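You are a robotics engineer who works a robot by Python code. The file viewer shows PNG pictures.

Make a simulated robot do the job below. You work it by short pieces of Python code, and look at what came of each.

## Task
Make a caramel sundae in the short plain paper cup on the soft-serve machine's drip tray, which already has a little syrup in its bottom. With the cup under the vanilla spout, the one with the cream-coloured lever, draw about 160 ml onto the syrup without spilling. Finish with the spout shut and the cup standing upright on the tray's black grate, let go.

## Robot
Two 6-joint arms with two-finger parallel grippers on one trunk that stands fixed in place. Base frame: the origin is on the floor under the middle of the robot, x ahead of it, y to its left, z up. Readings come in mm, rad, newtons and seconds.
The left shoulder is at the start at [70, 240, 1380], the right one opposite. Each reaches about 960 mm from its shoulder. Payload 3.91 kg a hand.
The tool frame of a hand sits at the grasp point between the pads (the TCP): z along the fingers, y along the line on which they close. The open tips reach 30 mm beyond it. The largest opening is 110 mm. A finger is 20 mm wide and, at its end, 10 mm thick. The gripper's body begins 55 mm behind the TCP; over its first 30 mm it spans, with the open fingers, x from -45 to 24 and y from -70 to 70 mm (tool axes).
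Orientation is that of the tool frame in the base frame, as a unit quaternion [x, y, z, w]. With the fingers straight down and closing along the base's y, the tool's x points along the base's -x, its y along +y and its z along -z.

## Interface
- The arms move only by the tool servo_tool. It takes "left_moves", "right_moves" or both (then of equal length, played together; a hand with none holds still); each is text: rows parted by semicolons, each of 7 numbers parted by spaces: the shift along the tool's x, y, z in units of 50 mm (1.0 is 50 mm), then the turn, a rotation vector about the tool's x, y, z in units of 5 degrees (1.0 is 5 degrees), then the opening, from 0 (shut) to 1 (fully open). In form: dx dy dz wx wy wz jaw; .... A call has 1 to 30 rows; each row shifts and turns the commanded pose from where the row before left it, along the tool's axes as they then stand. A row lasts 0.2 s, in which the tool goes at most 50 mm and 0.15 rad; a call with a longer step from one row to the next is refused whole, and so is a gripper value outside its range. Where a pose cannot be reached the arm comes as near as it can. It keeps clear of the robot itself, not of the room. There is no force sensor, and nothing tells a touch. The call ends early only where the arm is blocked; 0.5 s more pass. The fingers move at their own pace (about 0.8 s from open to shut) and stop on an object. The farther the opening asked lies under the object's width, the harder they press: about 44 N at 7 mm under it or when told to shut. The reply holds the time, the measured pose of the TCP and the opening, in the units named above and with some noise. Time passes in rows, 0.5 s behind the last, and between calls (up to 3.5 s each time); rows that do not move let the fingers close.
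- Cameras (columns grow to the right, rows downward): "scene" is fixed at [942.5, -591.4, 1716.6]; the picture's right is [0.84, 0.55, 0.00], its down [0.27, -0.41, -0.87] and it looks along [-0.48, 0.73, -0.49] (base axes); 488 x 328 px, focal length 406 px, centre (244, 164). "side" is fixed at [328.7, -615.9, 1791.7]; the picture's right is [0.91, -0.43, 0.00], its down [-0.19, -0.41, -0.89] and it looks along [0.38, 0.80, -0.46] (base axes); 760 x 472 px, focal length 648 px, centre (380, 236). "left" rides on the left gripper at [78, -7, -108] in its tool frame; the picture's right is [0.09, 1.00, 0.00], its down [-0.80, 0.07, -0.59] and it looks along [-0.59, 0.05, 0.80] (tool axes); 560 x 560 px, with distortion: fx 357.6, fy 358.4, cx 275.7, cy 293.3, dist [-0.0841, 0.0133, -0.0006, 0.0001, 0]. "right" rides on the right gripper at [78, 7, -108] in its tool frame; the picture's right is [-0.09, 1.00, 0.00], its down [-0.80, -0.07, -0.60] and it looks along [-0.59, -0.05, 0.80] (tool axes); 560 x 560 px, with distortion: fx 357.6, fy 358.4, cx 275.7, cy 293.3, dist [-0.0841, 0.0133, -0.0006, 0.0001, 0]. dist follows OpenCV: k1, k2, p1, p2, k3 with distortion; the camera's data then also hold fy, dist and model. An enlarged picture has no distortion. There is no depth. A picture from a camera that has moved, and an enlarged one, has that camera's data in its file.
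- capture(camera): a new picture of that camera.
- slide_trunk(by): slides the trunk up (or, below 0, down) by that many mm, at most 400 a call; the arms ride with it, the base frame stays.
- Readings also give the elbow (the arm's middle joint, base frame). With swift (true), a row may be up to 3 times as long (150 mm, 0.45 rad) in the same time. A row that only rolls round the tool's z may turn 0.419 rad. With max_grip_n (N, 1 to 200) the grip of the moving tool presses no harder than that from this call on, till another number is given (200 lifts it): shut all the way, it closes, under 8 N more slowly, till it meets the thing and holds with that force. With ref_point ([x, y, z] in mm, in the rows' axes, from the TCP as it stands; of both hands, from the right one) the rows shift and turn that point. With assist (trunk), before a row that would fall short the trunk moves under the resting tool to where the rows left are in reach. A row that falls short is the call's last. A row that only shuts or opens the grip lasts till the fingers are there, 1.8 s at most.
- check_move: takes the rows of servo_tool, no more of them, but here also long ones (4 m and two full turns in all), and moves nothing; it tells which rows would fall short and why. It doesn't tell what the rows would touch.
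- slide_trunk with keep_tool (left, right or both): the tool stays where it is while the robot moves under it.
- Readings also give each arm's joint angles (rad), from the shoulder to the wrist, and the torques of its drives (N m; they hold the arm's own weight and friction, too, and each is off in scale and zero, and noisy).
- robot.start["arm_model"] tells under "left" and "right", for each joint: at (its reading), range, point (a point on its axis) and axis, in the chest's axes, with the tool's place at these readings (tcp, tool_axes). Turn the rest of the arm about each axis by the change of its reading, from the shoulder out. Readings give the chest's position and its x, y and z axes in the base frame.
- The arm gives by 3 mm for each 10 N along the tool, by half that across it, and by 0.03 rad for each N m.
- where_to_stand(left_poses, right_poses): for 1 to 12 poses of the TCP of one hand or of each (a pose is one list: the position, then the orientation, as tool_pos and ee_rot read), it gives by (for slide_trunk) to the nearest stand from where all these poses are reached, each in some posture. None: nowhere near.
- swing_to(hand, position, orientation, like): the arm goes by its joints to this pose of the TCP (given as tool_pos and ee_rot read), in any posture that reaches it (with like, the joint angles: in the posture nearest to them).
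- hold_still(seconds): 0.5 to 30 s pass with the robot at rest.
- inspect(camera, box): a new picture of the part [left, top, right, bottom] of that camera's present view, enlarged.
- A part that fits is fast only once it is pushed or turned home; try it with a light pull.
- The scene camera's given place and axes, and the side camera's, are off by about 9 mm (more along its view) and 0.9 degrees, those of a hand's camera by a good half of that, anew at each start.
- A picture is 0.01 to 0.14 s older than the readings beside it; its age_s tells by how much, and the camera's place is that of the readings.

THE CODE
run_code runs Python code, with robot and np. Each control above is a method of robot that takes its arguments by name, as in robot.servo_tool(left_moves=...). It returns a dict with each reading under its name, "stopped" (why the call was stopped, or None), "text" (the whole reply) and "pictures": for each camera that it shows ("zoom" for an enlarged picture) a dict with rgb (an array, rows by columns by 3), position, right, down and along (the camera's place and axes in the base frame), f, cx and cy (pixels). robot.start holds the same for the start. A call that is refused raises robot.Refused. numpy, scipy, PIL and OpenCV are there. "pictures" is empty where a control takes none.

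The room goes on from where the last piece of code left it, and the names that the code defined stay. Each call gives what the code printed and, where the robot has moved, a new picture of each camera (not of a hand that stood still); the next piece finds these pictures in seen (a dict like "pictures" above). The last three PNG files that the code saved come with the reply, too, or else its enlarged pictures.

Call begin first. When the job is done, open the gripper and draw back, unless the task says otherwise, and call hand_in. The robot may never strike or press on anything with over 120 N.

Request:
begin()

```text
The code runs in /workdir/runs/start0.
time: 0.0
left_tool_pos: [489.1, 503.0, 1445.5]
left_ee_rot: [0.0, 1.0, 0.0, 0.001]
left_opening: 110.0
left_joint angles: [-0.126, 2.433, 0.0, 1.641, 2.426, -1.389, 0.047]
left_joint torques: [11.78, 13.6, -0.11, -5.97, -0.03, -0.17, 0.03]
left_elbow: [130.6, 506.9, 1684.3]
right_tool_pos: [450.8, -377.9, 1295.4]
right_ee_rot: [0.0, 1.0, 0.0, 0.0]
right_opening: 110.1
right_joint angles: [-0.253, 2.531, 0.0, 2.114, -0.791, 0.895, -2.752]
right_joint torques: [13.64, 16.1, -1.42, -7.63, 0.26, -0.06, 0.03]
right_elbow: [173.4, -475.7, 1700.1]
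trunk travel left (down, up): [-875.0, 65.0]
chest position: [3.5, 0.7, 1380.0]
chest axes: [[1.0, 0.0, -0.0022], [0.0, 1.0, -0.0003], [0.0022, 0.0003, 1.0]]
at 0 s; pictures: scene, right, left, side
```

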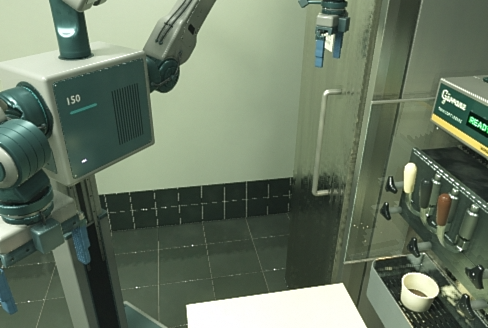

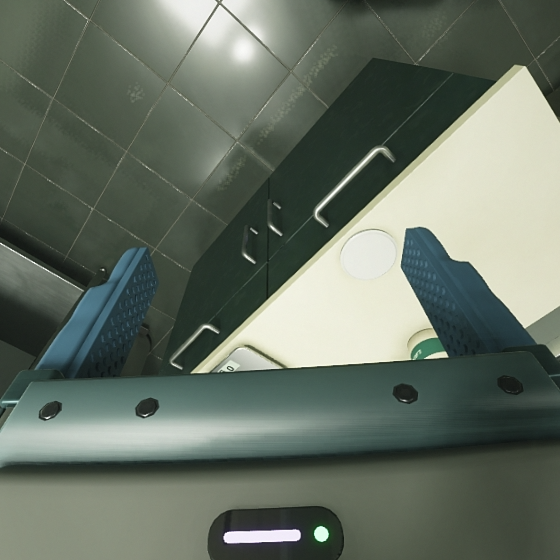

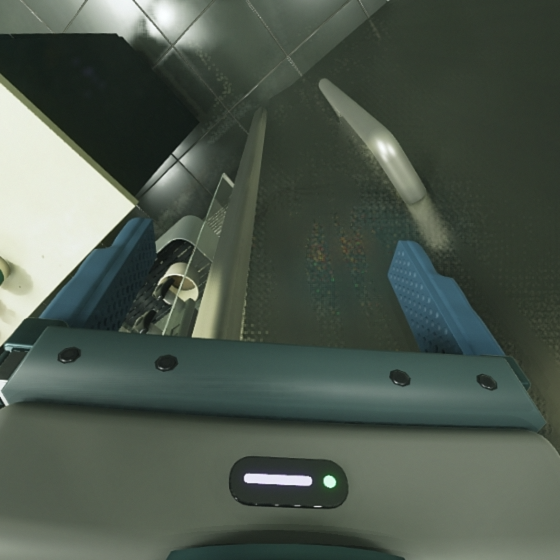

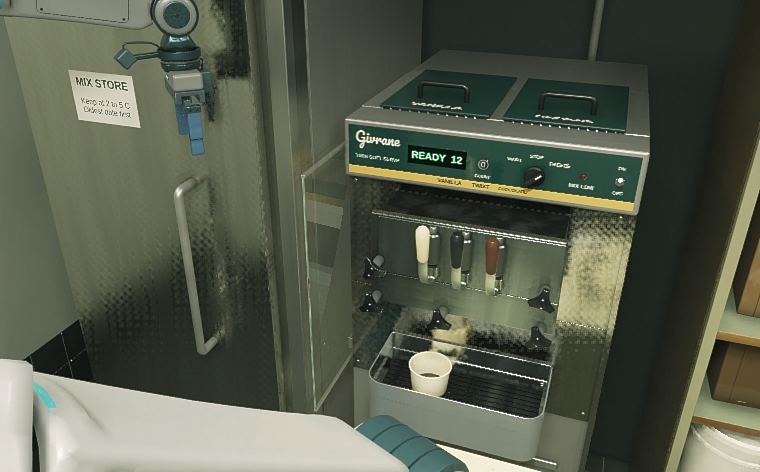

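```python
print(robot.start.keys())
print(robot.start['arm_model'])
for k,v in robot.start['pictures'].items():
    print(k,{a:(b if a!='rgb' else b.shape) for a,b in v.items()})
r=robot.inspect(camera='side',box=[340,190,600,450])
r=robot.inspect(camera='scene',box=[348,140,488,328])
r=robot.inspect(camera='side',box=[330,100,660,240])
```

```text
dict_keys(['stopped', 'text', 'time', 'left_tool_pos', 'left_ee_rot', 'left_opening', 'left_joint angles', 'left_joint torques', 'left_elbow', 'right_tool_pos', 'right_ee_rot', 'right_opening', 'right_joint angles', 'right_joint torques', 'right_elbow', 'trunk travel left (down, up)', 'chest position', 'chest axes', 'pictures', 'arm_model'])
{'left': {'at': [-0.12479, 2.43299, 0.0, 1.64131, 2.42548, -1.38876, 0.04677], 'range': [[-1.15192, 2.96706], [-0.40143, 2.56563], [0.0, 0.0], [0.03491, 2.51327], [-2.86234, 2.86234], [-2.00713, 2.00713], [-3.00197, 3.00197]], 'point': [[66.9, 165.4, 0.9], [66.9, 239.6, 0.9], [78.3, 319.6, 93.6], [124.8, 506.3, 307.5], [241.4, 514.0, 302.2], [482.2, 502.8, 259.4], [482.5, 502.8, 204.4]], 'axis': [[0.0, -1.0, -0.0003], [0.9925, 0.0, -0.1223], [0.0, 0.0, 0.0], [-0.0796, 0.7595, -0.6456], [-0.9835, 0.0458, 0.1751], [-0.0466, -0.9989, -0.0008], [-0.0061, -0.0006, 1.0]], 'slides': [False, False, False, False, False, False, False], 'tcp': [483.3, 502.9, 69.4], 'tool_axes': [[-1.0, -0.0001, -0.0061], [-0.0001, 1.0, 0.0006], [0.0061, 0.0006, -1.0]]}, 'right': {'at': [-0.25307, 2.53108, 0.0, 2.11307, -0.79029, 0.89588, -2.75308], 'range': [[-1.15192, 2.96706], [-0.40143, 2.56563], [0.0, 0.0], [0.03491, 2.51327], [-2.86234, 2.86234], [-2.00713, 2.00713], [-3.00197, 3.00197]], 'point': [[66.9, -166.2, 0.8], [66.9, -240.4, 0.8], [91.9, -311.0, 98.4], [169.7, -475.6, 321.2], [266.7, -451.3, 260.5], [444.1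, -378.8, 108.2], [444.3, -378.8, 53.2]], 'axis': [[0.0, -1.0, -0.0003], [-0.9687, -0.0001, 0.2483], [0.0, 0.0, 0.0], [0.1423, 0.8192, 0.5556], [0.7247, 0.2961, -0.6222], [-0.3789, 0.9254, -0.0009], [0.0035, 0.0004, -1.0]], 'slides': [False, False, False, False, False, False, False], 'tcp': [444.7, -378.7, -81.8], 'tool_axes': [[-1.0, 0.0, -0.0035], [0.0, 1.0, 0.0004], [0.0035, 0.0004, -1.0]]}}
scene {'position': array([ 942.5, -591.4, 1716.6]), 'right': array([0.8352, 0.55  , 0.    ]), 'down': array([ 0.271 , -0.4115, -0.8702]), 'along': array([-0.4786,  0.7268, -0.4927]), 'f': 406.2, 'cx': 244.0, 'cy': 164.0, 'age_s': 0.057, 'rgb': (328, 488, 3)}
right {'position': array([ 373.3, -372.4, 1404. ]), 'right': array([ 8.770e-02,  9.961e-01, -5.000e-04]), 'down': array([ 0.8016, -0.0703,  0.5937]), 'along': array([ 0.5914, -0.0524, -0.8047]), 'f': 357.6, 'cx': 275.7, 'cy': 293.3, 'fy': 358.4, 'dist': array([-0.0841,  0.0133, -0.0006,  0.0001,  0.    ]), 'model': 'radial', 'age_s': 0.051, 'rgb': (560, 560, 3)}
left {'position': array([ 411.9,  498. , 1554.4]), 'right': array([-8.800e-02,  9.961e-01, -3.000e-04]), 'down': array([0.8001, 0.0708, 0.5956]), 'along': array([ 0.5933,  0.0522, -0.8033]), 'f': 357.6, 'cx': 275.7, 'cy': 293.3, 'fy': 358.4, 'dist': array([-0.0841,  0.0133, -0.0006,  0.0001,  0.    ]), 'model': 'radial', 'age_s': 0.044, 'rgb': (560, 560, 3)}
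side {'position': array([ 328.7, -615.9, 1791.7]), 'right': array([ 0.905 , -0.4253,  0.    ]), 'down': array([-0.1947, -0.4142, -0.8891]), 'along': array([ 0.3782,  0.8047, -0.4576]), 'f': 648.4, 'cx': 380.0, 'cy': 236.0, 'age_s': 0.073, 'rgb': (472, 760, 3)}
at 0 s; pictures: 002_zoom.png, 003_zoom.png, 004_zoom.png
```

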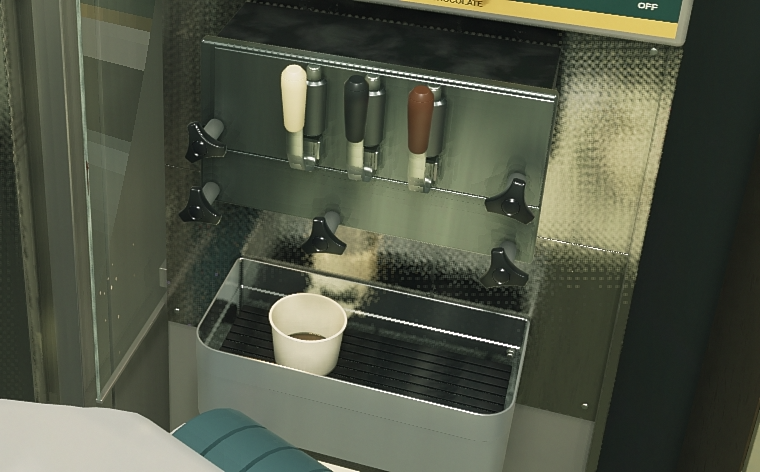

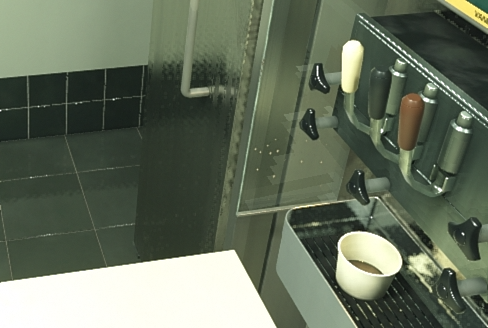

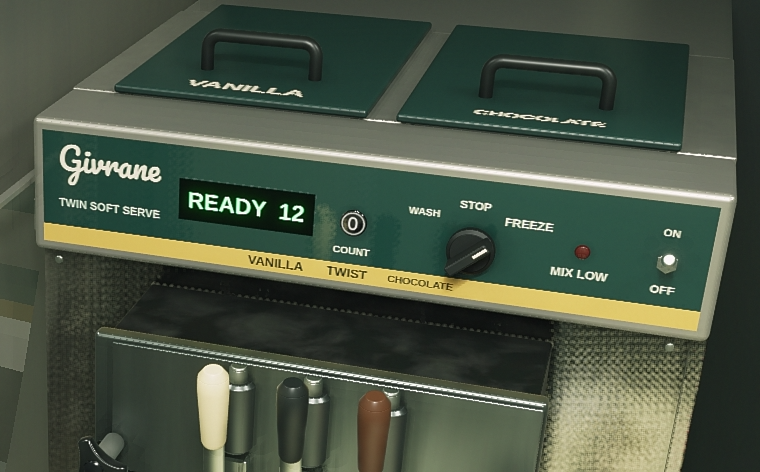

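```python
import cv2
from PIL import Image, ImageDraw
from scipy.spatial.transform import Rotation as Rot
np.set_printoptions(precision=3,suppress=True,linewidth=150)
def ray(p,u,v):
    fx=p['f']; fy=p.get('fy',fx)
    if p.get('dist') is not None and np.any(p['dist']):
        K=np.array([[fx,0,p['cx']],[0,fy,p['cy']],[0,0,1.]])
        x,y=cv2.undistortPointsIter(np.array([[[u,v]]],float),K,np.array(p['dist'],float),None,None,(3,50,1e-9))[0,0]
    else:
        x=(u-p['cx'])/fx; y=(v-p['cy'])/fy
    d=x*np.array(p['right'])+y*np.array(p['down'])+np.array(p['along'])
    return np.array(p['position'],float), d/np.linalg.norm(d)
def proj(p,X):
    X=np.atleast_2d(np.array(X,float))-p['position']
    c=np.stack([X@p['right'],X@p['down'],X@p['along']],1)
    x=c[:,0]/c[:,2]; y=c[:,1]/c[:,2]
    if p.get('dist') is not None:
        k1,k2,p1,p2,k3=p['dist']; r2=x*x+y*y
        s=1+k1*r2+k2*r2**2+k3*r2**3
        x,y=x*s+2*p1*x*y+p2*(r2+2*x*x), y*s+p1*(r2+2*y*y)+2*p2*x*y
    return np.stack([p['f']*x+p['cx'],p.get('fy',p['f'])*y+p['cy']],1)
def tri(*obs):
    A=np.zeros((3,3));b=np.zeros(3);rs=[]
    for p,u,v in obs:
        o,d=ray(p,u,v);M=np.eye(3)-np.outer(d,d);A+=M;b+=M@o;rs.append((o,M))
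    X=np.linalg.solve(A,b)
    return X,np.array([np.linalg.norm(M@(X-o)) for o,M in rs])
def onz(p,u,v,z):
    o,d=ray(p,u,v);return o+d*(z-o[2])/d[2]
def zoom(cam,box):
    return robot.inspect(camera=cam,box=box)['pictures']['zoom']
S0=robot.start['pictures']
zs1=zoom('side',[380,210,540,310])
zc1=zoom('scene',[378,155,488,255])
zs2=zoom('side',[360,310,560,440])
for z in (zs1,zc1,zs2): print({a:(b if a!='rgb' else b.shape) for a,b in z.items()})
```

```text
{'position': array([ 328.7, -615.9, 1791.7]), 'right': array([ 0.905, -0.425,  0.   ]), 'down': array([-0.195, -0.414, -0.889]), 'along': array([ 0.378,  0.805, -0.458]), 'f': 3060.5, 'cx': 2.4, 'cy': 122.7, 'age_s': 0.073, 'rgb': (472, 760, 3)}
{'position': array([ 942.5, -591.4, 1716.6]), 'right': array([0.835, 0.55 , 0.   ]), 'down': array([ 0.271, -0.411, -0.87 ]), 'along': array([-0.479,  0.727, -0.493]), 'f': 1332.4, 'cx': -312.3, 'cy': 29.5, 'age_s': 0.057, 'rgb': (328, 488, 3)}
{'position': array([ 328.7, -615.9, 1791.7]), 'right': array([ 0.905, -0.425,  0.   ]), 'down': array([-0.195, -0.414, -0.889]), 'along': array([ 0.378,  0.805, -0.458]), 'f': 2354.2, 'cx': 89.5, 'cy': -268.7, 'age_s': 0.073, 'rgb': (472, 760, 3)}
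at 0 s; pictures: 005_zoom.png, 006_zoom.png, 007_zoom.png
```

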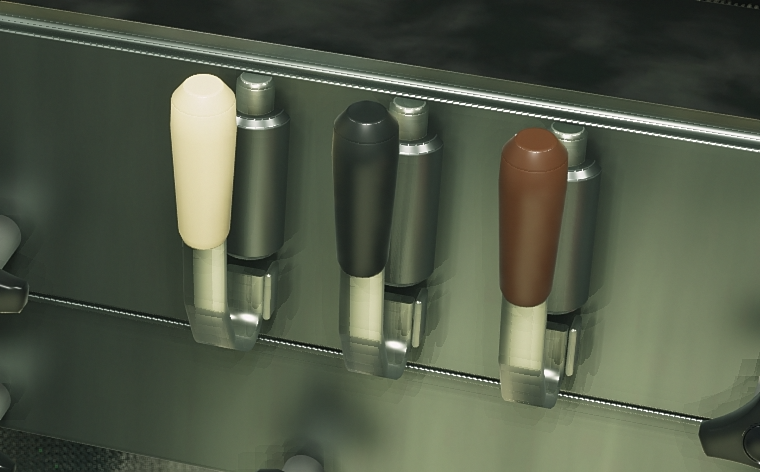

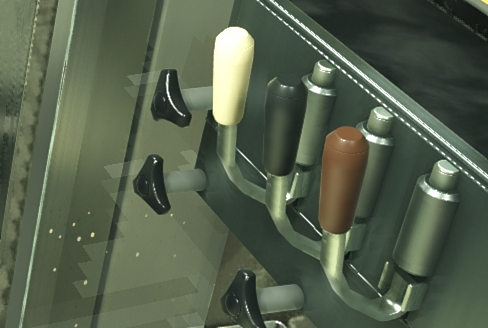

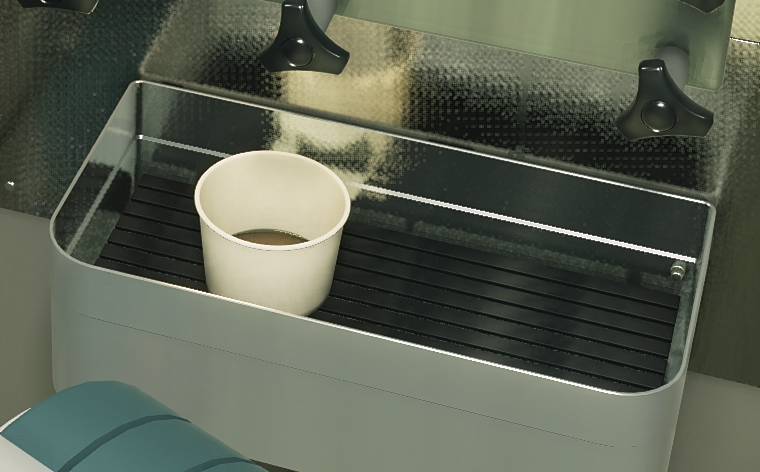

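```python
zc2=zoom('scene',[360,238,488,328])
P={}
P['van_top']=tri((zs1,203,87),(zc1,236,33))
P['twist_top']=tri((zs1,367,113),(zc1,287,82))
P['choc_top']=tri((zs1,536,141),(zc1,348,134))
P['van_bot']=tri((zs1,205,238),(zc1,227,117))
P['choc_bot']=tri((zs1,526,295),(zc1,335,224))
P['van_pist']=tri((zs1,256,79),(zc1,325,65))
P['twist_pist']=tri((zs1,408,103),(zc1,383,113))
P['choc_pist']=tri((zs1,569,129),(zc1,448,166))
P['knob_mid']=tri((zs2,297,52),(zc1,237,305))
P['cup']=tri((zs2,272,200),(S0['scene'],420,286))
for k,v in P.items(): print(k,v)
```

```text
van_top (array([ 823.352,  260.706, 1281.772]), array([7.287, 7.287]))
twist_top (array([ 865.746,  214.571, 1282.356]), array([8.013, 8.013]))
choc_top (array([ 908.872,  170.856, 1282.865]), array([7.282, 7.282]))
van_bot (array([ 829.394,  265.568, 1214.194]), array([7.263, 7.263]))
choc_bot (array([ 915.631,  177.434, 1214.787]), array([6.981, 6.981]))
van_pist (array([ 876.853,  313.248, 1249.114]), array([8.213, 8.213]))
twist_pist (array([ 920.608,  270.967, 1248.422]), array([8.29, 8.29]))
choc_pist (array([ 963.932,  225.48 , 1249.492]), array([7.715, 7.715]))
knob_mid (array([ 866.168,  265.077, 1063.732]), array([8.296, 8.296]))
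cup (array([903.804, 345.13 , 892.047]), array([10.914, 10.914]))
at 0 s; pictures: 008_zoom.png
```

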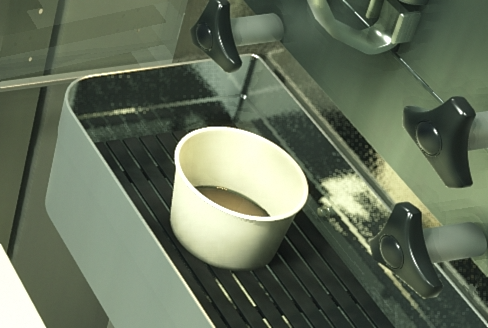

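```python
print('counter corner',tri((S0['scene'],343,283),(S0['left'],137,204)))
print('counter corner2',tri((S0['scene'],187,305),(S0['right'],192,373)))
print('guard top front',tri((S0['scene'],373,100),(S0['side'],302,175)))
print('guard bot front',tri((S0['scene'],344,263),(S0['side'],315,411),(S0['left'],224,174)))
print('guard top back',tri((S0['scene'],436,97),(S0['side'],346,143)))
print('handle top',tri((S0['scene'],326,93),(S0['side'],179,193)))
print('handle bot',tri((S0['scene'],314,193),(S0['side'],203,352)))
print('head corner',tri((S0['scene'],441,79),(S0['side'],346,120)))
print('cup',tri((zs2,272,200),(zc2,241,173)), tri((zs2,272,200),(zc2,241,173),(S0['left'],183,278)))
print('tray back left',tri((zs2,138,82),(zc2,257,55)))
zl=zoom('left',[100,160,280,340])
zr=zoom('right',[170,180,470,400])
```

```text
counter corner (array([718.959, 242.492, 872.295]), array([3.2, 3.2]))
counter corner2 (array([ 612.721, -377.56 , 1248.551]), array([88.079, 88.079]))
guard top front (array([ 669.408,  443.266, 1342.402]), array([6.17, 6.17]))
guard bot front (array([665.473, 413.137, 800.135]), array([11.018, 12.61 ,  3.219]))
guard top back (array([ 803.602,  556.545, 1345.77 ]), array([8.782, 8.782]))
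handle top (array([ 469.817,  616.507, 1273.167]), array([8.253, 8.253]))
handle bot (array([468.066, 607.277, 888.89 ]), array([9.671, 9.671]))
head corner (array([ 804.866,  557.067, 1394.594]), array([8.096, 8.096]))
cup (array([903.852, 345.745, 892.533]), array([10.139, 10.139])) (array([894.183, 334.276, 896.134]), array([16.006, 10.983, 17.427]))
tray back left (array([884.584, 488.348, 891.522]), array([9.972, 9.972]))
at 0 s; pictures: 009_zoom.png, 010_zoom.png
```

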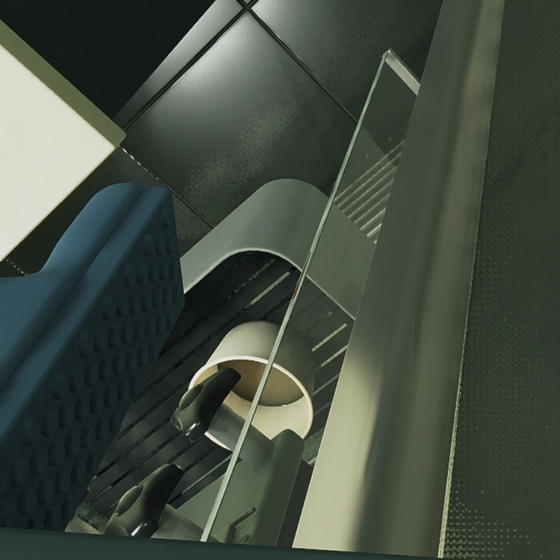

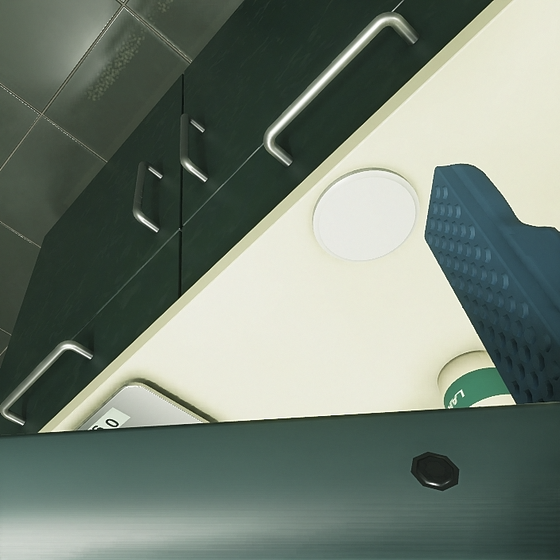

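```python
print('counter corner2',tri((S0['scene'],187,305),(S0['right'],521,66)))
for n,uv in dict(lid=(368,253),scale=(245,360),cup2=(425,345),edge=(192,373)).items(): print(n,onz(S0['right'],*uv,872))
ST={k:robot.start[k] for k in robot.start if k!='pictures'}
def upd(r):
    for k in r:
        if k not in('pictures','text'): ST[k]=r[k]
    return r
def pose(h): return np.array(ST[h+'_tool_pos'],float), Rot.from_quat(ST[h+'_ee_rot'])
def mkrows(p0,R0,p1,R1,jaw,step=40,ang=0.12,n=None):
    d=np.array(p1,float)-p0; rv=(R0.inv()*R1).as_rotvec()
    if n is None: n=max(1,int(np.ceil(max(np.linalg.norm(d)/step,np.linalg.norm(rv)/ang))))
    rows=[]
    for i in range(n):
        Ri=R0*Rot.from_rotvec(rv*i/n)
        rows.append(list(Ri.inv().apply(d/n)/50)+list(np.degrees(rv/n)/5)+[jaw])
    return rows
def txt(rows): return '; '.join(' '.join('%.5f'%v for v in r) for r in rows)
JAW={'left':1.0,'right':1.0}
def show(r=None):
    for h in('left','right'):
        p,R=pose(h); print(h,p,'z',R.apply([0,0,1]),'x',R.apply([1,0,0]),'open',ST[h+'_opening'],'q',np.array(ST[h+'_joint angles']),'elb',ST[h+'_elbow'])
    print('t',ST['time'],'chest',ST['chest position'],'stopped',ST['stopped'])
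def move(h,p1=None,R1=None,jaw=None,step=40,ang=0.12,check=False,**kw):
    p0,R0=pose(h)
    if p1 is None:p1=p0
    if R1 is None:R1=R0
    if jaw is None: jaw=JAW[h]
    rows=mkrows(p0,R0,p1,R1,jaw,step,ang)
    if check:
        r=robot.check_move(**{h+'_moves':txt(rows[:30])}); print(r['text']); return r
    JAW[h]=jaw
    for i in range(0,len(rows),30):
        r=upd(robot.servo_tool(**{h+'_moves':txt(rows[i:i+30])},**kw))
        if r['stopped']: print('STOPPED',r['stopped']); break
    p,R=pose(h)
    print(h,'at',p,'err',p-np.array(p1),'angerr',np.degrees((R*R1.inv()).as_rotvec()),'open',ST[h+'_opening'])
    return r
def frame(z,x):
    z=np.array(z,float);z/=np.linalg.norm(z);x=np.array(x,float);x-=z*(x@z);x/=np.linalg.norm(x)
    return Rot.from_matrix(np.stack([x,np.cross(z,x),z],1))
UP=np.array([0,0,1.])
def fw(yaw,pitch): 
    y=np.radians(yaw);p=np.radians(pitch)
    return np.array([np.cos(y)*np.cos(p),np.sin(y)*np.cos(p),-np.sin(p)])
def ori(yaw,pitch,roll=0):
    return frame(fw(yaw,pitch),fw(yaw,pitch-90))*Rot.from_euler('z',roll,degrees=True)
for p,R in [([560,-30,1250],ori(44,0)),([600,20,1200],ori(44,0)),([823,260,1250],ori(44,0)),([823,260,1250],ori(44,20)),([823,260,1250],ori(35,0,90))]:
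    print(p,robot.where_to_stand(right_poses=[list(p)+list(R.as_quat())])['text'])
    print(p,robot.where_to_stand(left_poses=[list(p)+list(R.as_quat())])['text'])
move('right',[520,-80,1280],ori(44,0),check=True)
```

```text
counter corner2 (array([419.929, -62.718, 889.256]), array([0.95, 0.95]))
lid [ 692.684 -241.642  872.   ]
scale [ 935.881 -488.487  872.   ]
cup2 [ 926.456 -105.479  872.   ]
edge [ 968.162 -612.903  872.   ]
[560, -30, 1250] by: -300.0
[560, -30, 1250] by: None
[600, 20, 1200] by: -500.0
[600, 20, 1200] by: None
[823, 260, 1250] by: None
[823, 260, 1250] by: -100.0
[823, 260, 1250] by: None
[823, 260, 1250] by: 0.0
[823, 260, 1250] by: None
[823, 260, 1250] by: 0.0
right hand would fall short: row 13, 14, 15, 16, 17, 18, 19, 20, 21, 22 (row 13: joint 2, 6 at its end (1 is at the shoulder); short by 8.0 mm and 0.052 rad; another posture of the arm reaches the last pose; with assist the robot looks for a place from which the rows are in reach)
at 0 s; pictures: scene, side
```

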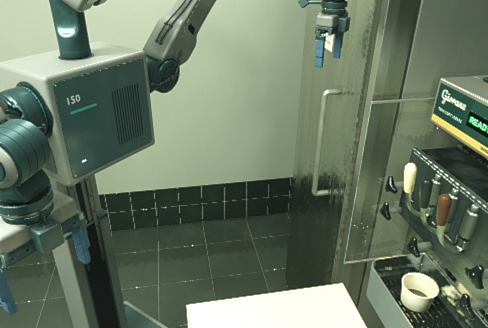

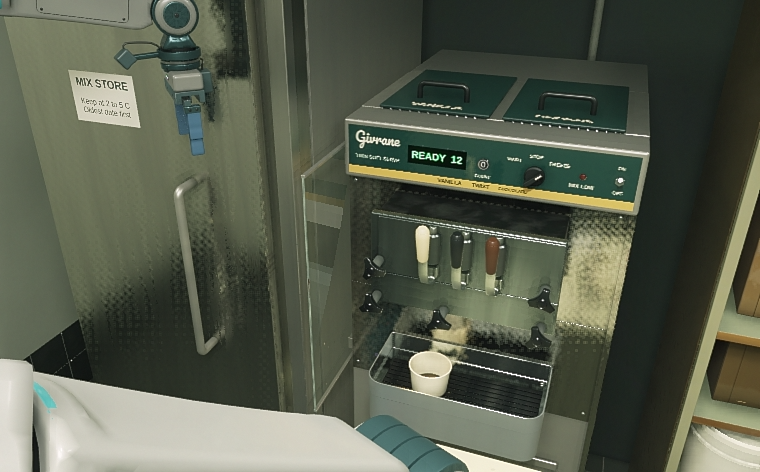

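```python
from scipy.optimize import least_squares
AM=robot.start['arm_model']
def fk(h,q,chest=None,pts=False):
    m=AM[h]; R=np.eye(3); t=np.zeros(3); out=[]
    if chest is None: chest=np.array(ST['chest position'])
    CA=np.array(ST['chest axes']).T
    for i in range(7):
        a=np.array(m['axis'][i]); p=np.array(m['point'][i])
        out.append(chest+CA@(R@p+t))
        if np.linalg.norm(a)<.5: continue
        Ri=cv2.Rodrigues(a/np.linalg.norm(a)*(q[i]-m['at'][i]))[0]
        t=t+R@(p-Ri@p); R=R@Ri
    P_=chest+CA@(R@np.array(m['tcp'])+t); RR=CA@R@np.array(m['tool_axes']).T
    if pts: return P_,Rot.from_matrix(RR),np.array(out)
    return P_,Rot.from_matrix(RR)
IDX=[0,1,3,4,5,6]
def ik(h,p,R,q0,chest=None):
    rg=np.array(AM[h]['range'])[IDX]
    def full(x):
        q=np.zeros(7);q[IDX]=x;return q
    def f(x):
        P_,RR=fk(h,full(x),chest); return np.r_[(P_-p),200*(RR*R.inv()).as_rotvec()]
    x0=np.clip(np.array(q0)[IDX],rg[:,0]+1e-4,rg[:,1]-1e-4)
    s=least_squares(f,x0,bounds=(rg[:,0],rg[:,1]),max_nfev=60)
    return full(s.x),np.linalg.norm(s.fun)
def allik(h,p,R,chest=None,n=14):
    rg=np.array(AM[h]['range']); rs=np.random.RandomState(0); sols=[];best=1e9
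    for i in range(n):
        q,e=ik(h,np.array(p,float),R,rs.uniform(rg[:,0],rg[:,1]),chest);best=min(best,e)
        if e<1 and not any(np.abs(q-s).max()<.05 for s in sols): sols.append(q)
    return sols,best
for h in('left','right'):
    p,R,pts=fk(h,ST[h+'_joint angles'],pts=True);print(p,R.as_quat(),ST[h+'_tool_pos']);print(pts)
def rep(h,p,R,dz=0):
    ch=np.array(ST['chest position'])+[0,0,dz]
    s,b=allik(h,p,R,ch)
    print(h,p,'dz',dz,'best',round(b,1))
    for q in s:
        pts=fk(h,q,ch,True)[2]; print('   ',q,'elbow',pts[3].round(),'wrist',pts[5].round())
import time;t=time.time()
rep('left',[823,260,1250],ori(44,0),-100)
rep('left',[823,260,1250],ori(44,20))
rep('left',[823,260,1250],ori(20,0,90))
rep('right',[600,20,1200],ori(44,0))
rep('right',[600,20,1200],ori(44,20))
print(time.time()-t)
```

```text
[ 487.041  503.602 1447.768] [-0.     1.    -0.     0.001] [489.1, 503.0, 1445.5]
[[  70.402  166.1   1380.703]
 [  70.402  240.3   1380.681]
 [  82.118  320.327 1473.319]
 [ 129.348  507.089 1687.005]
 [ 245.929  514.811 1681.333]
 [ 486.595  503.648 1637.772]
 [ 486.705  503.605 1582.771]]
[ 447.86  -377.864 1297.155] [0.    1.    0.    0.001] [450.8, -377.9, 1295.4]
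[[  70.402 -165.5   1380.703]
 [  70.402 -239.7   1380.725]
 [  95.608 -310.279 1478.287]
 [ 173.88  -474.831 1700.958]
 [ 270.692 -450.488 1639.976]
 [ 447.615 -377.913 1487.157]
 [ 447.712 -377.928 1432.156]]
left [823, 260, 1250] dz -100 best 0.0
    [ 0.884 -0.223  0.     1.351 -1.234 -1.012 -2.39 ] elbow [ 392.  150. 1042.] wrist [ 686.  128. 1250.]
    [ 0.883 -0.223  0.     1.351  1.907  1.012  0.752] elbow [ 392.  150. 1042.] wrist [ 686.  128. 1250.]
left [823, 260, 1250] dz 0 best 0.0
    [ 0.85  -0.201  0.     1.308  2.154  1.229  0.708] elbow [ 385.  158. 1131.] wrist [ 695.  136. 1315.]
    [ 0.85  -0.201  0.     1.308 -0.987 -1.229 -2.433] elbow [ 385.  159. 1131.] wrist [ 695.  136. 1315.]
left [823, 260, 1250] dz 0 best 0.0
    [ 0.65  -0.1    0.     1.505 -0.69  -0.674  2.057] elbow [ 333.  199. 1068.] wrist [ 644.  195. 1250.]
    [ 0.65  -0.1    0.     1.505  2.451  0.674 -1.085] elbow [ 333.  199. 1068.] wrist [ 644.  195. 1250.]
right [600, 20, 1200] dz 0 best 14.8
right [600, 20, 1200] dz 0 best 24.6
6.63252592086792
at 0 s; pictures: none, as the robot has not moved
```

```python
def simpath(h,p1,R1,n=10,dz=0,q=None,p0=None,R0=None,verbose=True):
    if p0 is None: p0,R0=pose(h)
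    if q is None: q=np.array(ST[h+'_joint angles'])
    ch=np.array(ST['chest position'])+[0,0,dz]
    rv=(R0.inv()*R1).as_rotvec();mx=0
    for i in range(1,n+1):
        p=p0+(np.array(p1)-p0)*i/n;R=R0*Rot.from_rotvec(rv*i/n)
        q,e=ik(h,p,R,q,ch);mx=max(mx,e)
        pts=fk(h,q,ch,True)[2]
        if verbose: print(i,q,round(e,1),'elb',pts[3].round(),'wr',pts[5].round())
    return q,mx
simpath('right',[580,-230,1290],ori(35,55,180))
r=move('right',[580,-230,1290],ori(35,55,180),check=True)
if 'fall short' not in r['text']:
    move('right',[580,-230,1290],ori(35,55,180)); show()
```

```text
1 [-0.272  2.566  0.     2.116 -0.755  0.795 -2.825] 3.1 elb [ 182. -463. 1707.] wr [ 450. -371. 1484.]
2 [-0.273  2.566  0.     2.128 -0.741  0.704 -2.89 ] 10.1 elb [ 182. -463. 1706.] wr [ 448. -369. 1481.]
3 [-0.278  2.566  0.     2.138 -0.72   0.612 -2.963] 16.8 elb [ 184. -463. 1706.] wr [ 446. -367. 1477.]
4 [-0.284  2.566  0.     2.159 -0.729  0.507 -3.002] 23.7 elb [ 186. -463. 1705.] wr [ 441. -363. 1471.]
5 [-0.292  2.566  0.     2.186 -0.78   0.39  -3.002] 31.6 elb [ 188. -463. 1704.] wr [ 435. -359. 1463.]
6 [-0.306  2.566  0.     2.207 -0.839  0.274 -3.002] 39.7 elb [ 193. -463. 1703.] wr [ 430. -355. 1453.]
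7 [-0.328  2.566  0.     2.222 -0.906  0.16  -3.002] 47.4 elb [ 200. -463. 1700.] wr [ 428. -353. 1443.]
8 [-0.354  2.566  0.     2.229 -0.978  0.049 -3.002] 54.9 elb [ 209. -463. 1696.] wr [ 428. -352. 1432.]
9 [-0.392  2.566  0.     2.152 -2.642 -0.163 -1.401] 57.3 elb [ 220. -463. 1691.] wr [ 450. -364. 1432.]
10 [-0.421  2.566  0.     2.145 -2.14  -0.197 -1.969] 65.3 elb [ 229. -463. 1686.] wr [ 454. -366. 1421.]
right hand would fall short: row 1, 2, 3, 4, 5, 6, 7, 8 (row 1: joint 2 at its end (1 is at the shoulder); short by 12.0 mm and 0.052 rad; no clear posture reaches the last pose from here; it does with the tool turned by [0.227, -0.07, 0.105] rad about the base axes; with assist the robot looks for a place from which the rows are in reach)
at 0 s; pictures: scene, side
```

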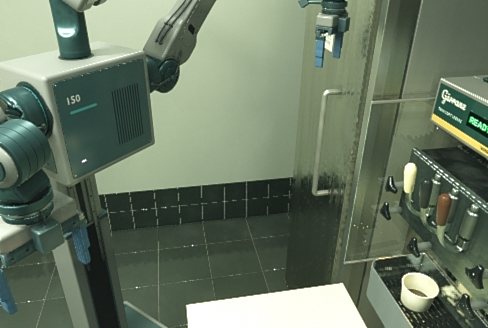

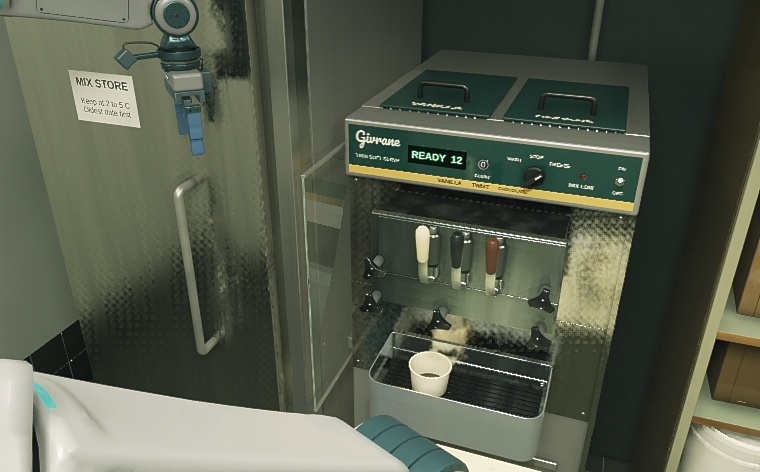

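```python
w=np.array([450,-390,1487.])
R1=ori(0,60,180); p1=w+190*R1.apply([0,0,1])
q,mx=simpath('right',p1,R1,n=5)
if mx<1:
    move('right',p1,R1); show()
```

```text
1 [-0.251  2.529  0.     2.103 -0.839  0.81  -2.727] 0.0 elb [ 173. -476. 1701.] wr [ 450. -380. 1490.]
2 [-0.243  2.519  0.     2.101 -0.908  0.728 -2.682] 0.0 elb [ 170. -479. 1699.] wr [ 449. -383. 1492.]
3 [-0.239  2.508  0.     2.099 -0.995  0.644 -2.622] 0.0 elb [ 168. -482. 1697.] wr [ 449. -385. 1492.]
4 [-0.241  2.498  0.     2.097 -1.105  0.559 -2.537] 0.0 elb [ 168. -486. 1694.] wr [ 449. -388. 1491.]
5 [-0.249  2.488  0.     2.094 -1.251  0.476 -2.418] 0.0 elb [ 170. -489. 1691.] wr [ 450. -390. 1487.]
right at [ 541.9 -389.9 1323.7] err [-3.1    0.1    1.245] angerr [ 0.03   0.093 -0.111] open 110.1
left [ 489.1  502.5 1445.5] z [ 0.  0. -1.] x [-1.  0.  0.] open 110.0 q [-0.126  2.435  0.     1.641  2.428 -1.389  0.045] elb [130.6, 506.8, 1687.7]
right [ 541.9 -389.9 1323.7] z [ 0.499 -0.001 -0.867] x [-0.867  0.002 -0.499] open 110.1 q [-0.225  2.471  0.     2.105 -1.257  0.496 -2.417] elb [161.7, -492.2, 1687.4]
t 2.6 chest [3.3, 0.5, 1380.0] stopped None
at 3 s; pictures: scene, right, side
```

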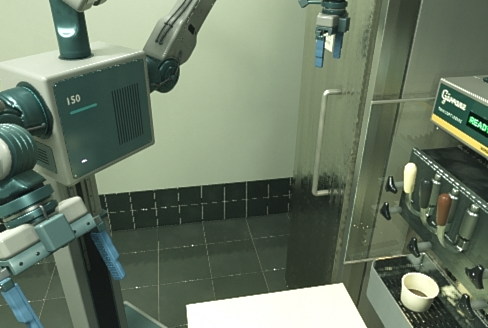

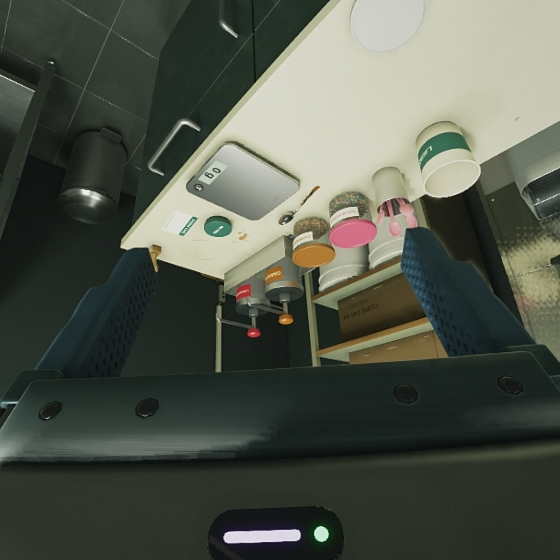

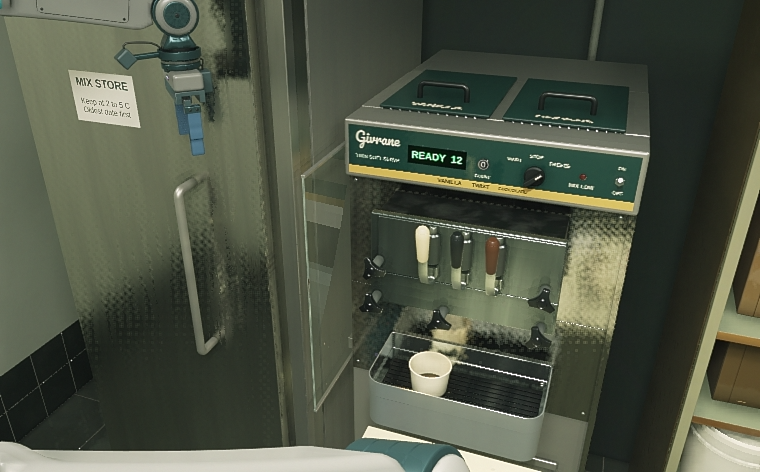

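```python
sc=S0['scene'];sd=S0['side']
for uv in[(107,231),(200,221),(289,210),(287,283)]: print('floor',uv,onz(sc,*uv,0))
for uv in[(90,375),(60,398),(105,440)]: print('floor side',uv,onz(seen['side'],*uv,0))
for uv in[(385,2),(300,75),(270,100),(200,125),(120,35)]: print('floor left',uv,onz(S0['left'],*uv,0))
R1pic=seen['right']
for n,uv in dict(cup2=(440,140),spoons=(388,180),jar1=(350,203),jar2=(310,228),lid=(387,15),backedge=(540,135),backedge2=(480,165)).items(): print(n,onz(R1pic,*uv,885))
z1=zoom('scene',[270,0,488,328]); z2=zoom('side',[0,0,380,472])
```

```text
floor (107, 231) [-988.209  685.934    0.   ]
floor (200, 221) [-540.21  1110.315   -0.   ]
floor (289, 210) [ -89.311 1560.37     0.   ]
floor (287, 283) [228.902 934.254   0.   ]
floor side (90, 375) [ 139.899 1888.732    0.   ]
floor side (60, 398) [  20.085 1785.664    0.   ]
floor side (105, 440) [ 166.168 1461.162    0.   ]
floor left (385, 2) [261.633 869.451   0.   ]
floor left (300, 75) [523.527 600.336   0.   ]
floor left (270, 100) [621.745 493.61    0.   ]
floor left (200, 125) [737.914 216.314   0.   ]
floor left (120, 35) [439.521 -73.048   0.   ]
cup2 [914.018 -96.443 885.   ]
spoons [1015.065 -172.499  885.   ]
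jar1 [1083.357 -244.314  885.   ]
jar2 [1171.255 -333.616  885.   ]
lid [ 689.496 -237.011  885.   ]
backedge [915.075  95.004 885.   ]
backedge2 [987.778  10.372 885.   ]
at 3 s; pictures: 027_zoom.png, 028_zoom.png
```

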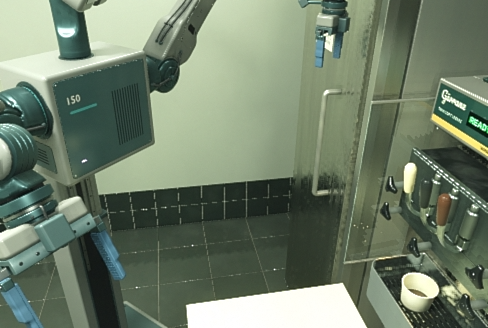

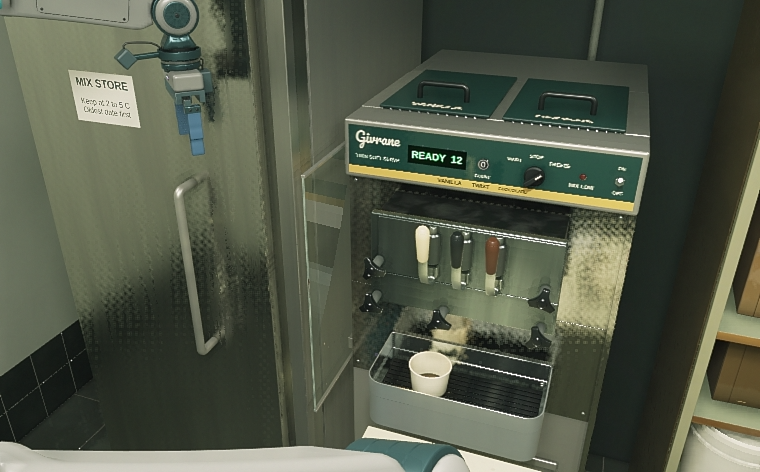

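```python
YAW=44.0
N=fw(YAW,0);L=fw(YAW+90,0)
def M(X): X=np.array(X,float);return np.stack([X@N,X@L,X[...,2]],-1)
def B(n,l,z): return n*N+l*L+z*UP
GP=np.array([[0,65,30],[0,-65,30],[24,70,-55],[24,-70,-55],[-45,70,-55],[-45,-70,-55],[105,0,-108],[105,0,-140]])
def simj(h,q0,q1,n=8,dz=0):
    ch=np.array(ST['chest position'])+[0,0,dz]
    for i in range(n+1):
        q=np.array(q0)+(np.array(q1)-q0)*i/n
        p,R,pts=fk(h,q,ch,True); g=p+R.apply(GP)
        print(i,'tcp',p.round(),'elb',pts[3].round(),'wr',pts[5].round(),'max n',M(g)[:,0].max().round(),'min z',g[:,2].min().round(),'min x',g[:,0].min().round())
q,mx=simpath('left',[380,440,1380],ori(0,90,180),n=4)
rep('left',[560,250,1300],ori(10,10))
rep('left',[500,330,1250],ori(0,40))
rep('left',[500,330,1250],ori(0,40,90))
rep('left',[500,330,1250],ori(0,40,180))
```

```text
1 [-0.059  2.384  0.     1.768  2.366 -1.37   0.138] 0.0 elb [ 108.  522. 1677.] wr [ 462.  487. 1619.]
2 [ 0.017  2.321  0.     1.89   2.3   -1.372  0.236] 0.0 elb [  85.  540. 1661.] wr [ 435.  471. 1603.]
3 [ 0.094  2.247  0.     2.006  2.233 -1.392  0.341] 0.0 elb [  66.  560. 1638.] wr [ 407.  456. 1586.]
4 [ 0.174  2.156  0.     2.118  2.166 -1.436  0.453] 0.0 elb [  51.  582. 1607.] wr [ 380.  440. 1570.]
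left [560, 250, 1300] dz 0 best 3.1
left [500, 330, 1250] dz 0 best 0.0
    [ 0.369  0.683  0.     2.462 -2.539  1.798  0.528] elbow [ 204.  499. 1091.] wrist [ 354.  330. 1372.]
    [ 0.369  0.682  0.     2.461  0.603 -1.798 -2.614] elbow [ 204.  499. 1091.] wrist [ 354.  330. 1372.]
left [500, 330, 1250] dz 0 best 0.0
    [ 0.369  0.683  0.     2.462 -2.539  1.798 -1.043] elbow [ 204.  499. 1091.] wrist [ 354.  330. 1372.]
    [ 0.37   0.682  0.     2.461  0.603 -1.798  2.098] elbow [ 204.  499. 1091.] wrist [ 354.  330. 1372.]
    [-0.43   2.459  0.     2.461  0.263 -0.698 -2.439] elbow [ 221.  499. 1662.] wrist [ 354.  330. 1372.]
left [500, 330, 1250] dz 0 best 0.0
    [-0.43   2.46   0.     2.461  0.263 -0.698  2.274] elbow [ 221.  498. 1662.] wrist [ 354.  330. 1372.]
    [ 0.37   0.682  0.     2.461  0.603 -1.799  0.527] elbow [ 204.  498. 1091.] wrist [ 354.  330. 1372.]
    [ 0.369  0.682  0.     2.462 -2.539  1.798 -2.614] elbow [ 204.  499. 1091.] wrist [ 354.  330. 1372.]
at 3 s; pictures: none, as the robot has not moved
```

```python
move('left',[380,440,1380],ori(0,90,180)); show()
s,b=allik('left',np.array([620,260,1280.]),ori(15,15)); print(s,b)
qa=np.array(ST['left_joint angles'])
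qb=np.array([0.25,1.45,0,2.25,2.3,-0.3,0.5])
qc=[x for x in s if x[4]>1 and x[1]<1]
simj('left',qa,qb,5)
if qc: simj('left',qb,qc[0],5); print(); simj('left',qa,qc[0],8)
```

```text
left at [ 378.4  442.2 1381.2] err [-1.6  2.2  1.2] angerr [ 0.    -0.115 -0.   ] open 110.0
left [ 378.4  442.2 1381.2] z [ 0.002  0.    -1.   ] x [-1.     0.    -0.002] open 110.0 q [ 0.195  2.143  0.     2.117  2.161 -1.457  0.456] elb [46.9, 583.3, 1600.0]
right [ 541.6 -389.6 1323.8] z [ 0.499 -0.001 -0.867] x [-0.867  0.002 -0.499] open 110.1 q [-0.227  2.473  0.     2.103 -1.255  0.496 -2.419] elb [162.5, -495.1, 1690.2]
t 4.8 chest [1.7, 0.5, 1380.0] stopped None
[array([ 0.434, -0.134,  0.   ,  2.227,  2.794,  1.344,  0.042])] 8.667726179321966e-12
0 tcp [ 376.  442. 1384.] elb [  45.  585. 1602.] wr [ 375.  442. 1574.] max n 658.0 min z 1354.0 min x 270.0
1 tcp [ 410.  401. 1364.] elb [  53.  612. 1553.] wr [ 375.  450. 1544.] max n 657.0 min z 1319.0 min x 281.0
2 tcp [ 441.  359. 1364.] elb [  62.  632. 1501.] wr [ 375.  454. 1515.] max n 652.0 min z 1308.0 min x 295.0
3 tcp [ 466.  324. 1380.] elb [  74.  645. 1447.] wr [ 376.  453. 1487.] max n 645.0 min z 1318.0 min x 309.0
4 tcp [ 485.  300. 1408.] elb [  86.  650. 1392.] wr [ 377.  447. 1460.] max n 639.0 min z 1345.0 min x 323.0
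5 tcp [ 498.  291. 1441.] elb [ 100.  647. 1338.] wr [ 378.  438. 1435.] max n 635.0 min z 1365.0 min x 336.0
0 tcp [ 498.  291. 1441.] elb [ 100.  647. 1338.] wr [ 378.  438. 1435.] max n 635.0 min z 1365.0 min x 336.0
1 tcp [ 523.  319. 1481.] elb [ 137.  611. 1220.] wr [ 394.  422. 1388.] max n 651.0 min z 1390.0 min x 370.0
2 tcp [ 550.  365. 1477.] elb [ 177.  539. 1121.] wr [ 411.  387. 1350.] max n 668.0 min z 1379.0 min x 404.0
3 tcp [ 581.  388. 1424.] elb [ 214.  436. 1051.] wr [ 427.  338. 1325.] max n 718.0 min z 1331.0 min x 441.0
4 tcp [ 609.  356. 1346.] elb [ 243.  314. 1017.] wr [ 439.  277. 1318.] max n 732.0 min z 1279.0 min x 480.0
5 tcp [ 620.  260. 1280.] elb [ 258.  185. 1021.] wr [ 443.  212. 1329.] max n 683.0 min z 1251.0 min x 516.0

0 tcp [ 376.  442. 1384.] elb [  45.  585. 1602.] wr [ 375.  442. 1574.] max n 658.0 min z 1354.0 min x 270.0
1 tcp [ 434.  375. 1363.] elb [  62.  633. 1498.] wr [ 381.  466. 1521.] max n 660.0 min z 1308.0 min x 295.0
2 tcp [ 481.  322. 1390.] elb [  88.  650. 1387.] wr [ 391.  472. 1466.] max n 658.0 min z 1327.0 min x 327.0
3 tcp [ 516.  307. 1437.] elb [ 120.  634. 1277.] wr [ 404.  458. 1413.] max n 661.0 min z 1357.0 min x 361.0
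4 tcp [ 545.  328. 1469.] elb [ 156.  586. 1178.] wr [ 418.  428. 1369.] max n 672.0 min z 1378.0 min x 393.0
5 tcp [ 571.  363. 1462.] elb [ 192.  510. 1097.] wr [ 431.  384. 1336.] max n 680.0 min z 1364.0 min x 424.0
6 tcp [ 598.  377. 1414.] elb [ 223.  413. 1042.] wr [ 440.  330. 1318.] max n 725.0 min z 1320.0 min x 455.0
7 tcp [ 618.  345. 1343.] elb [ 247.  301. 1016.] wr [ 445.  272. 1316.] max n 733.0 min z 1275.0 min x 487.0
8 tcp [ 620.  260. 1280.] elb [ 258.  185. 1021.] wr [ 443.  212. 1329.] max n 683.0 min z 1251.0 min x 516.0
at 5 s; pictures: scene, left, side
```

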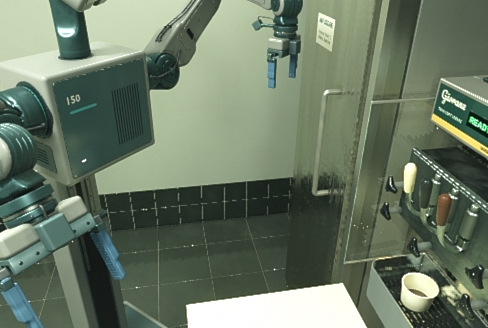

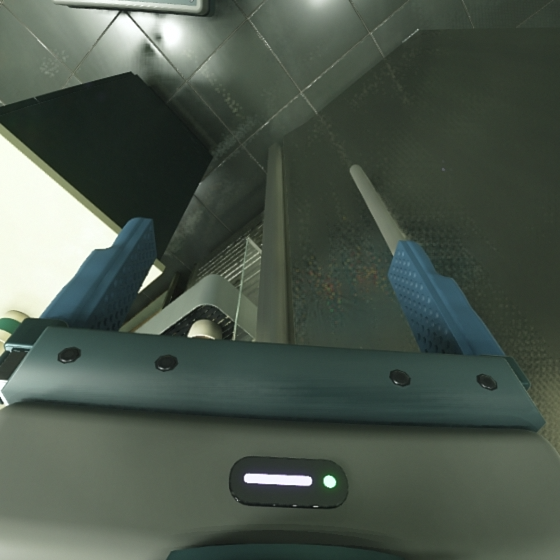

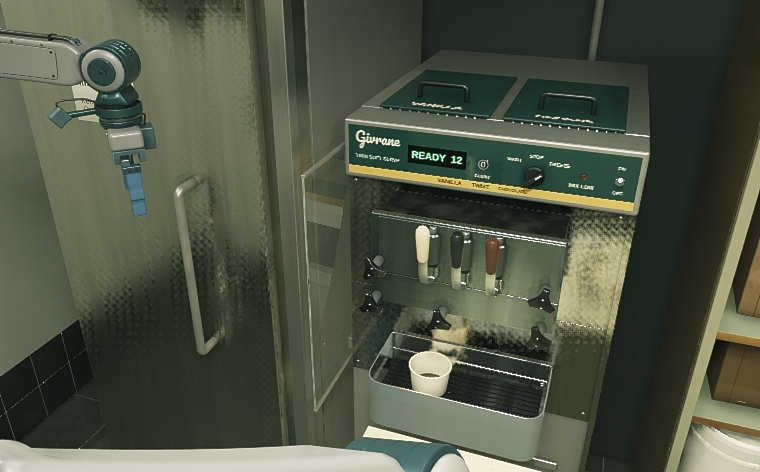

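```python
def swingq(h,q):
    p,R=fk(h,q)
    r=upd(robot.swing_to(hand=h,position=[float(x) for x in p],orientation=[float(x) for x in R.as_quat()],like=[float(x) for x in q]))
    print(r['stopped'],np.array(ST[h+'_joint angles']),ST[h+'_tool_pos'],ST['chest position']); return r
qb=np.array([0.25,1.3,0,2.25,2.3,-0.3,0.5])
qd=np.array([0.35,0.2,0,2.25,2.5,0.5,0.4])
s,b=allik('left',np.array([640,250,1250.]),ori(25,20)); print(s)
qc=[x for x in s if x[4]>1 and x[1]<1][0]
simj('left',qb,qd,4);simj('left',qd,qc,4)
swingq('left',qb)
if np.abs(np.array(ST['left_joint angles'])-qb).max()<0.3:
    swingq('left',qd)
show()
```

```text
[array([ 0.447, -0.271,  0.   ,  2.101,  2.518,  1.309,  0.122])]
0 tcp [ 499.  283. 1434.] elb [ 115.  635. 1279.] wr [ 385.  432. 1407.] max n 627.0 min z 1353.0 min x 340.0
1 tcp [ 516.  293. 1457.] elb [ 146.  590. 1181.] wr [ 398.  411. 1366.] max n 627.0 min z 1368.0 min x 359.0
2 tcp [ 533.  312. 1464.] elb [ 176.  520. 1100.] wr [ 411.  376. 1334.] max n 637.0 min z 1368.0 min x 378.0
3 tcp [ 553.  326. 1450.] elb [ 204.  428. 1042.] wr [ 422.  331. 1313.] max n 654.0 min z 1355.0 min x 396.0
4 tcp [ 575.  324. 1419.] elb [ 225.  321. 1010.] wr [ 429.  280. 1304.] max n 682.0 min z 1340.0 min x 414.0
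0 tcp [ 575.  324. 1419.] elb [ 225.  321. 1010.] wr [ 429.  280. 1304.] max n 682.0 min z 1340.0 min x 414.0
1 tcp [ 602.  329. 1380.] elb [ 237.  274. 1008.] wr [ 444.  257. 1303.] max n 707.0 min z 1311.0 min x 451.0
2 tcp [ 623.  319. 1335.] elb [ 246.  226. 1011.] wr [ 457.  232. 1304.] max n 716.0 min z 1279.0 min x 487.0
3 tcp [ 636.  292. 1290.] elb [ 253.  178. 1019.] wr [ 468.  205. 1308.] max n 708.0 min z 1249.0 min x 522.0
4 tcp [ 640.  250. 1250.] elb [ 257.  130. 1033.] wr [ 478.  175. 1315.] max n 682.0 min z 1227.0 min x 550.0
None [-0.045  1.787  0.     2.26   1.066  0.391  1.868] [501.3, 282.8, 1432.4] [2.1, 0.6, 1380.0]
left [ 501.3  282.8 1432.4] z [ 0.603 -0.785  0.14 ] x [-0.719 -0.611 -0.333] open 110.0 q [-0.045  1.787  0.     2.26   1.066  0.391  1.868] elb [94.1, 640.7, 1466.9]
right [ 541.9 -389.6 1323.6] z [ 0.499 -0.001 -0.867] x [-0.867  0.002 -0.499] open 110.1 q [-0.227  2.473  0.     2.103 -1.255  0.496 -2.417] elb [162.5, -495.1, 1690.2]
t 7.9 chest [2.1, 0.6, 1380.0] stopped None
at 8 s; pictures: scene, left, side
```

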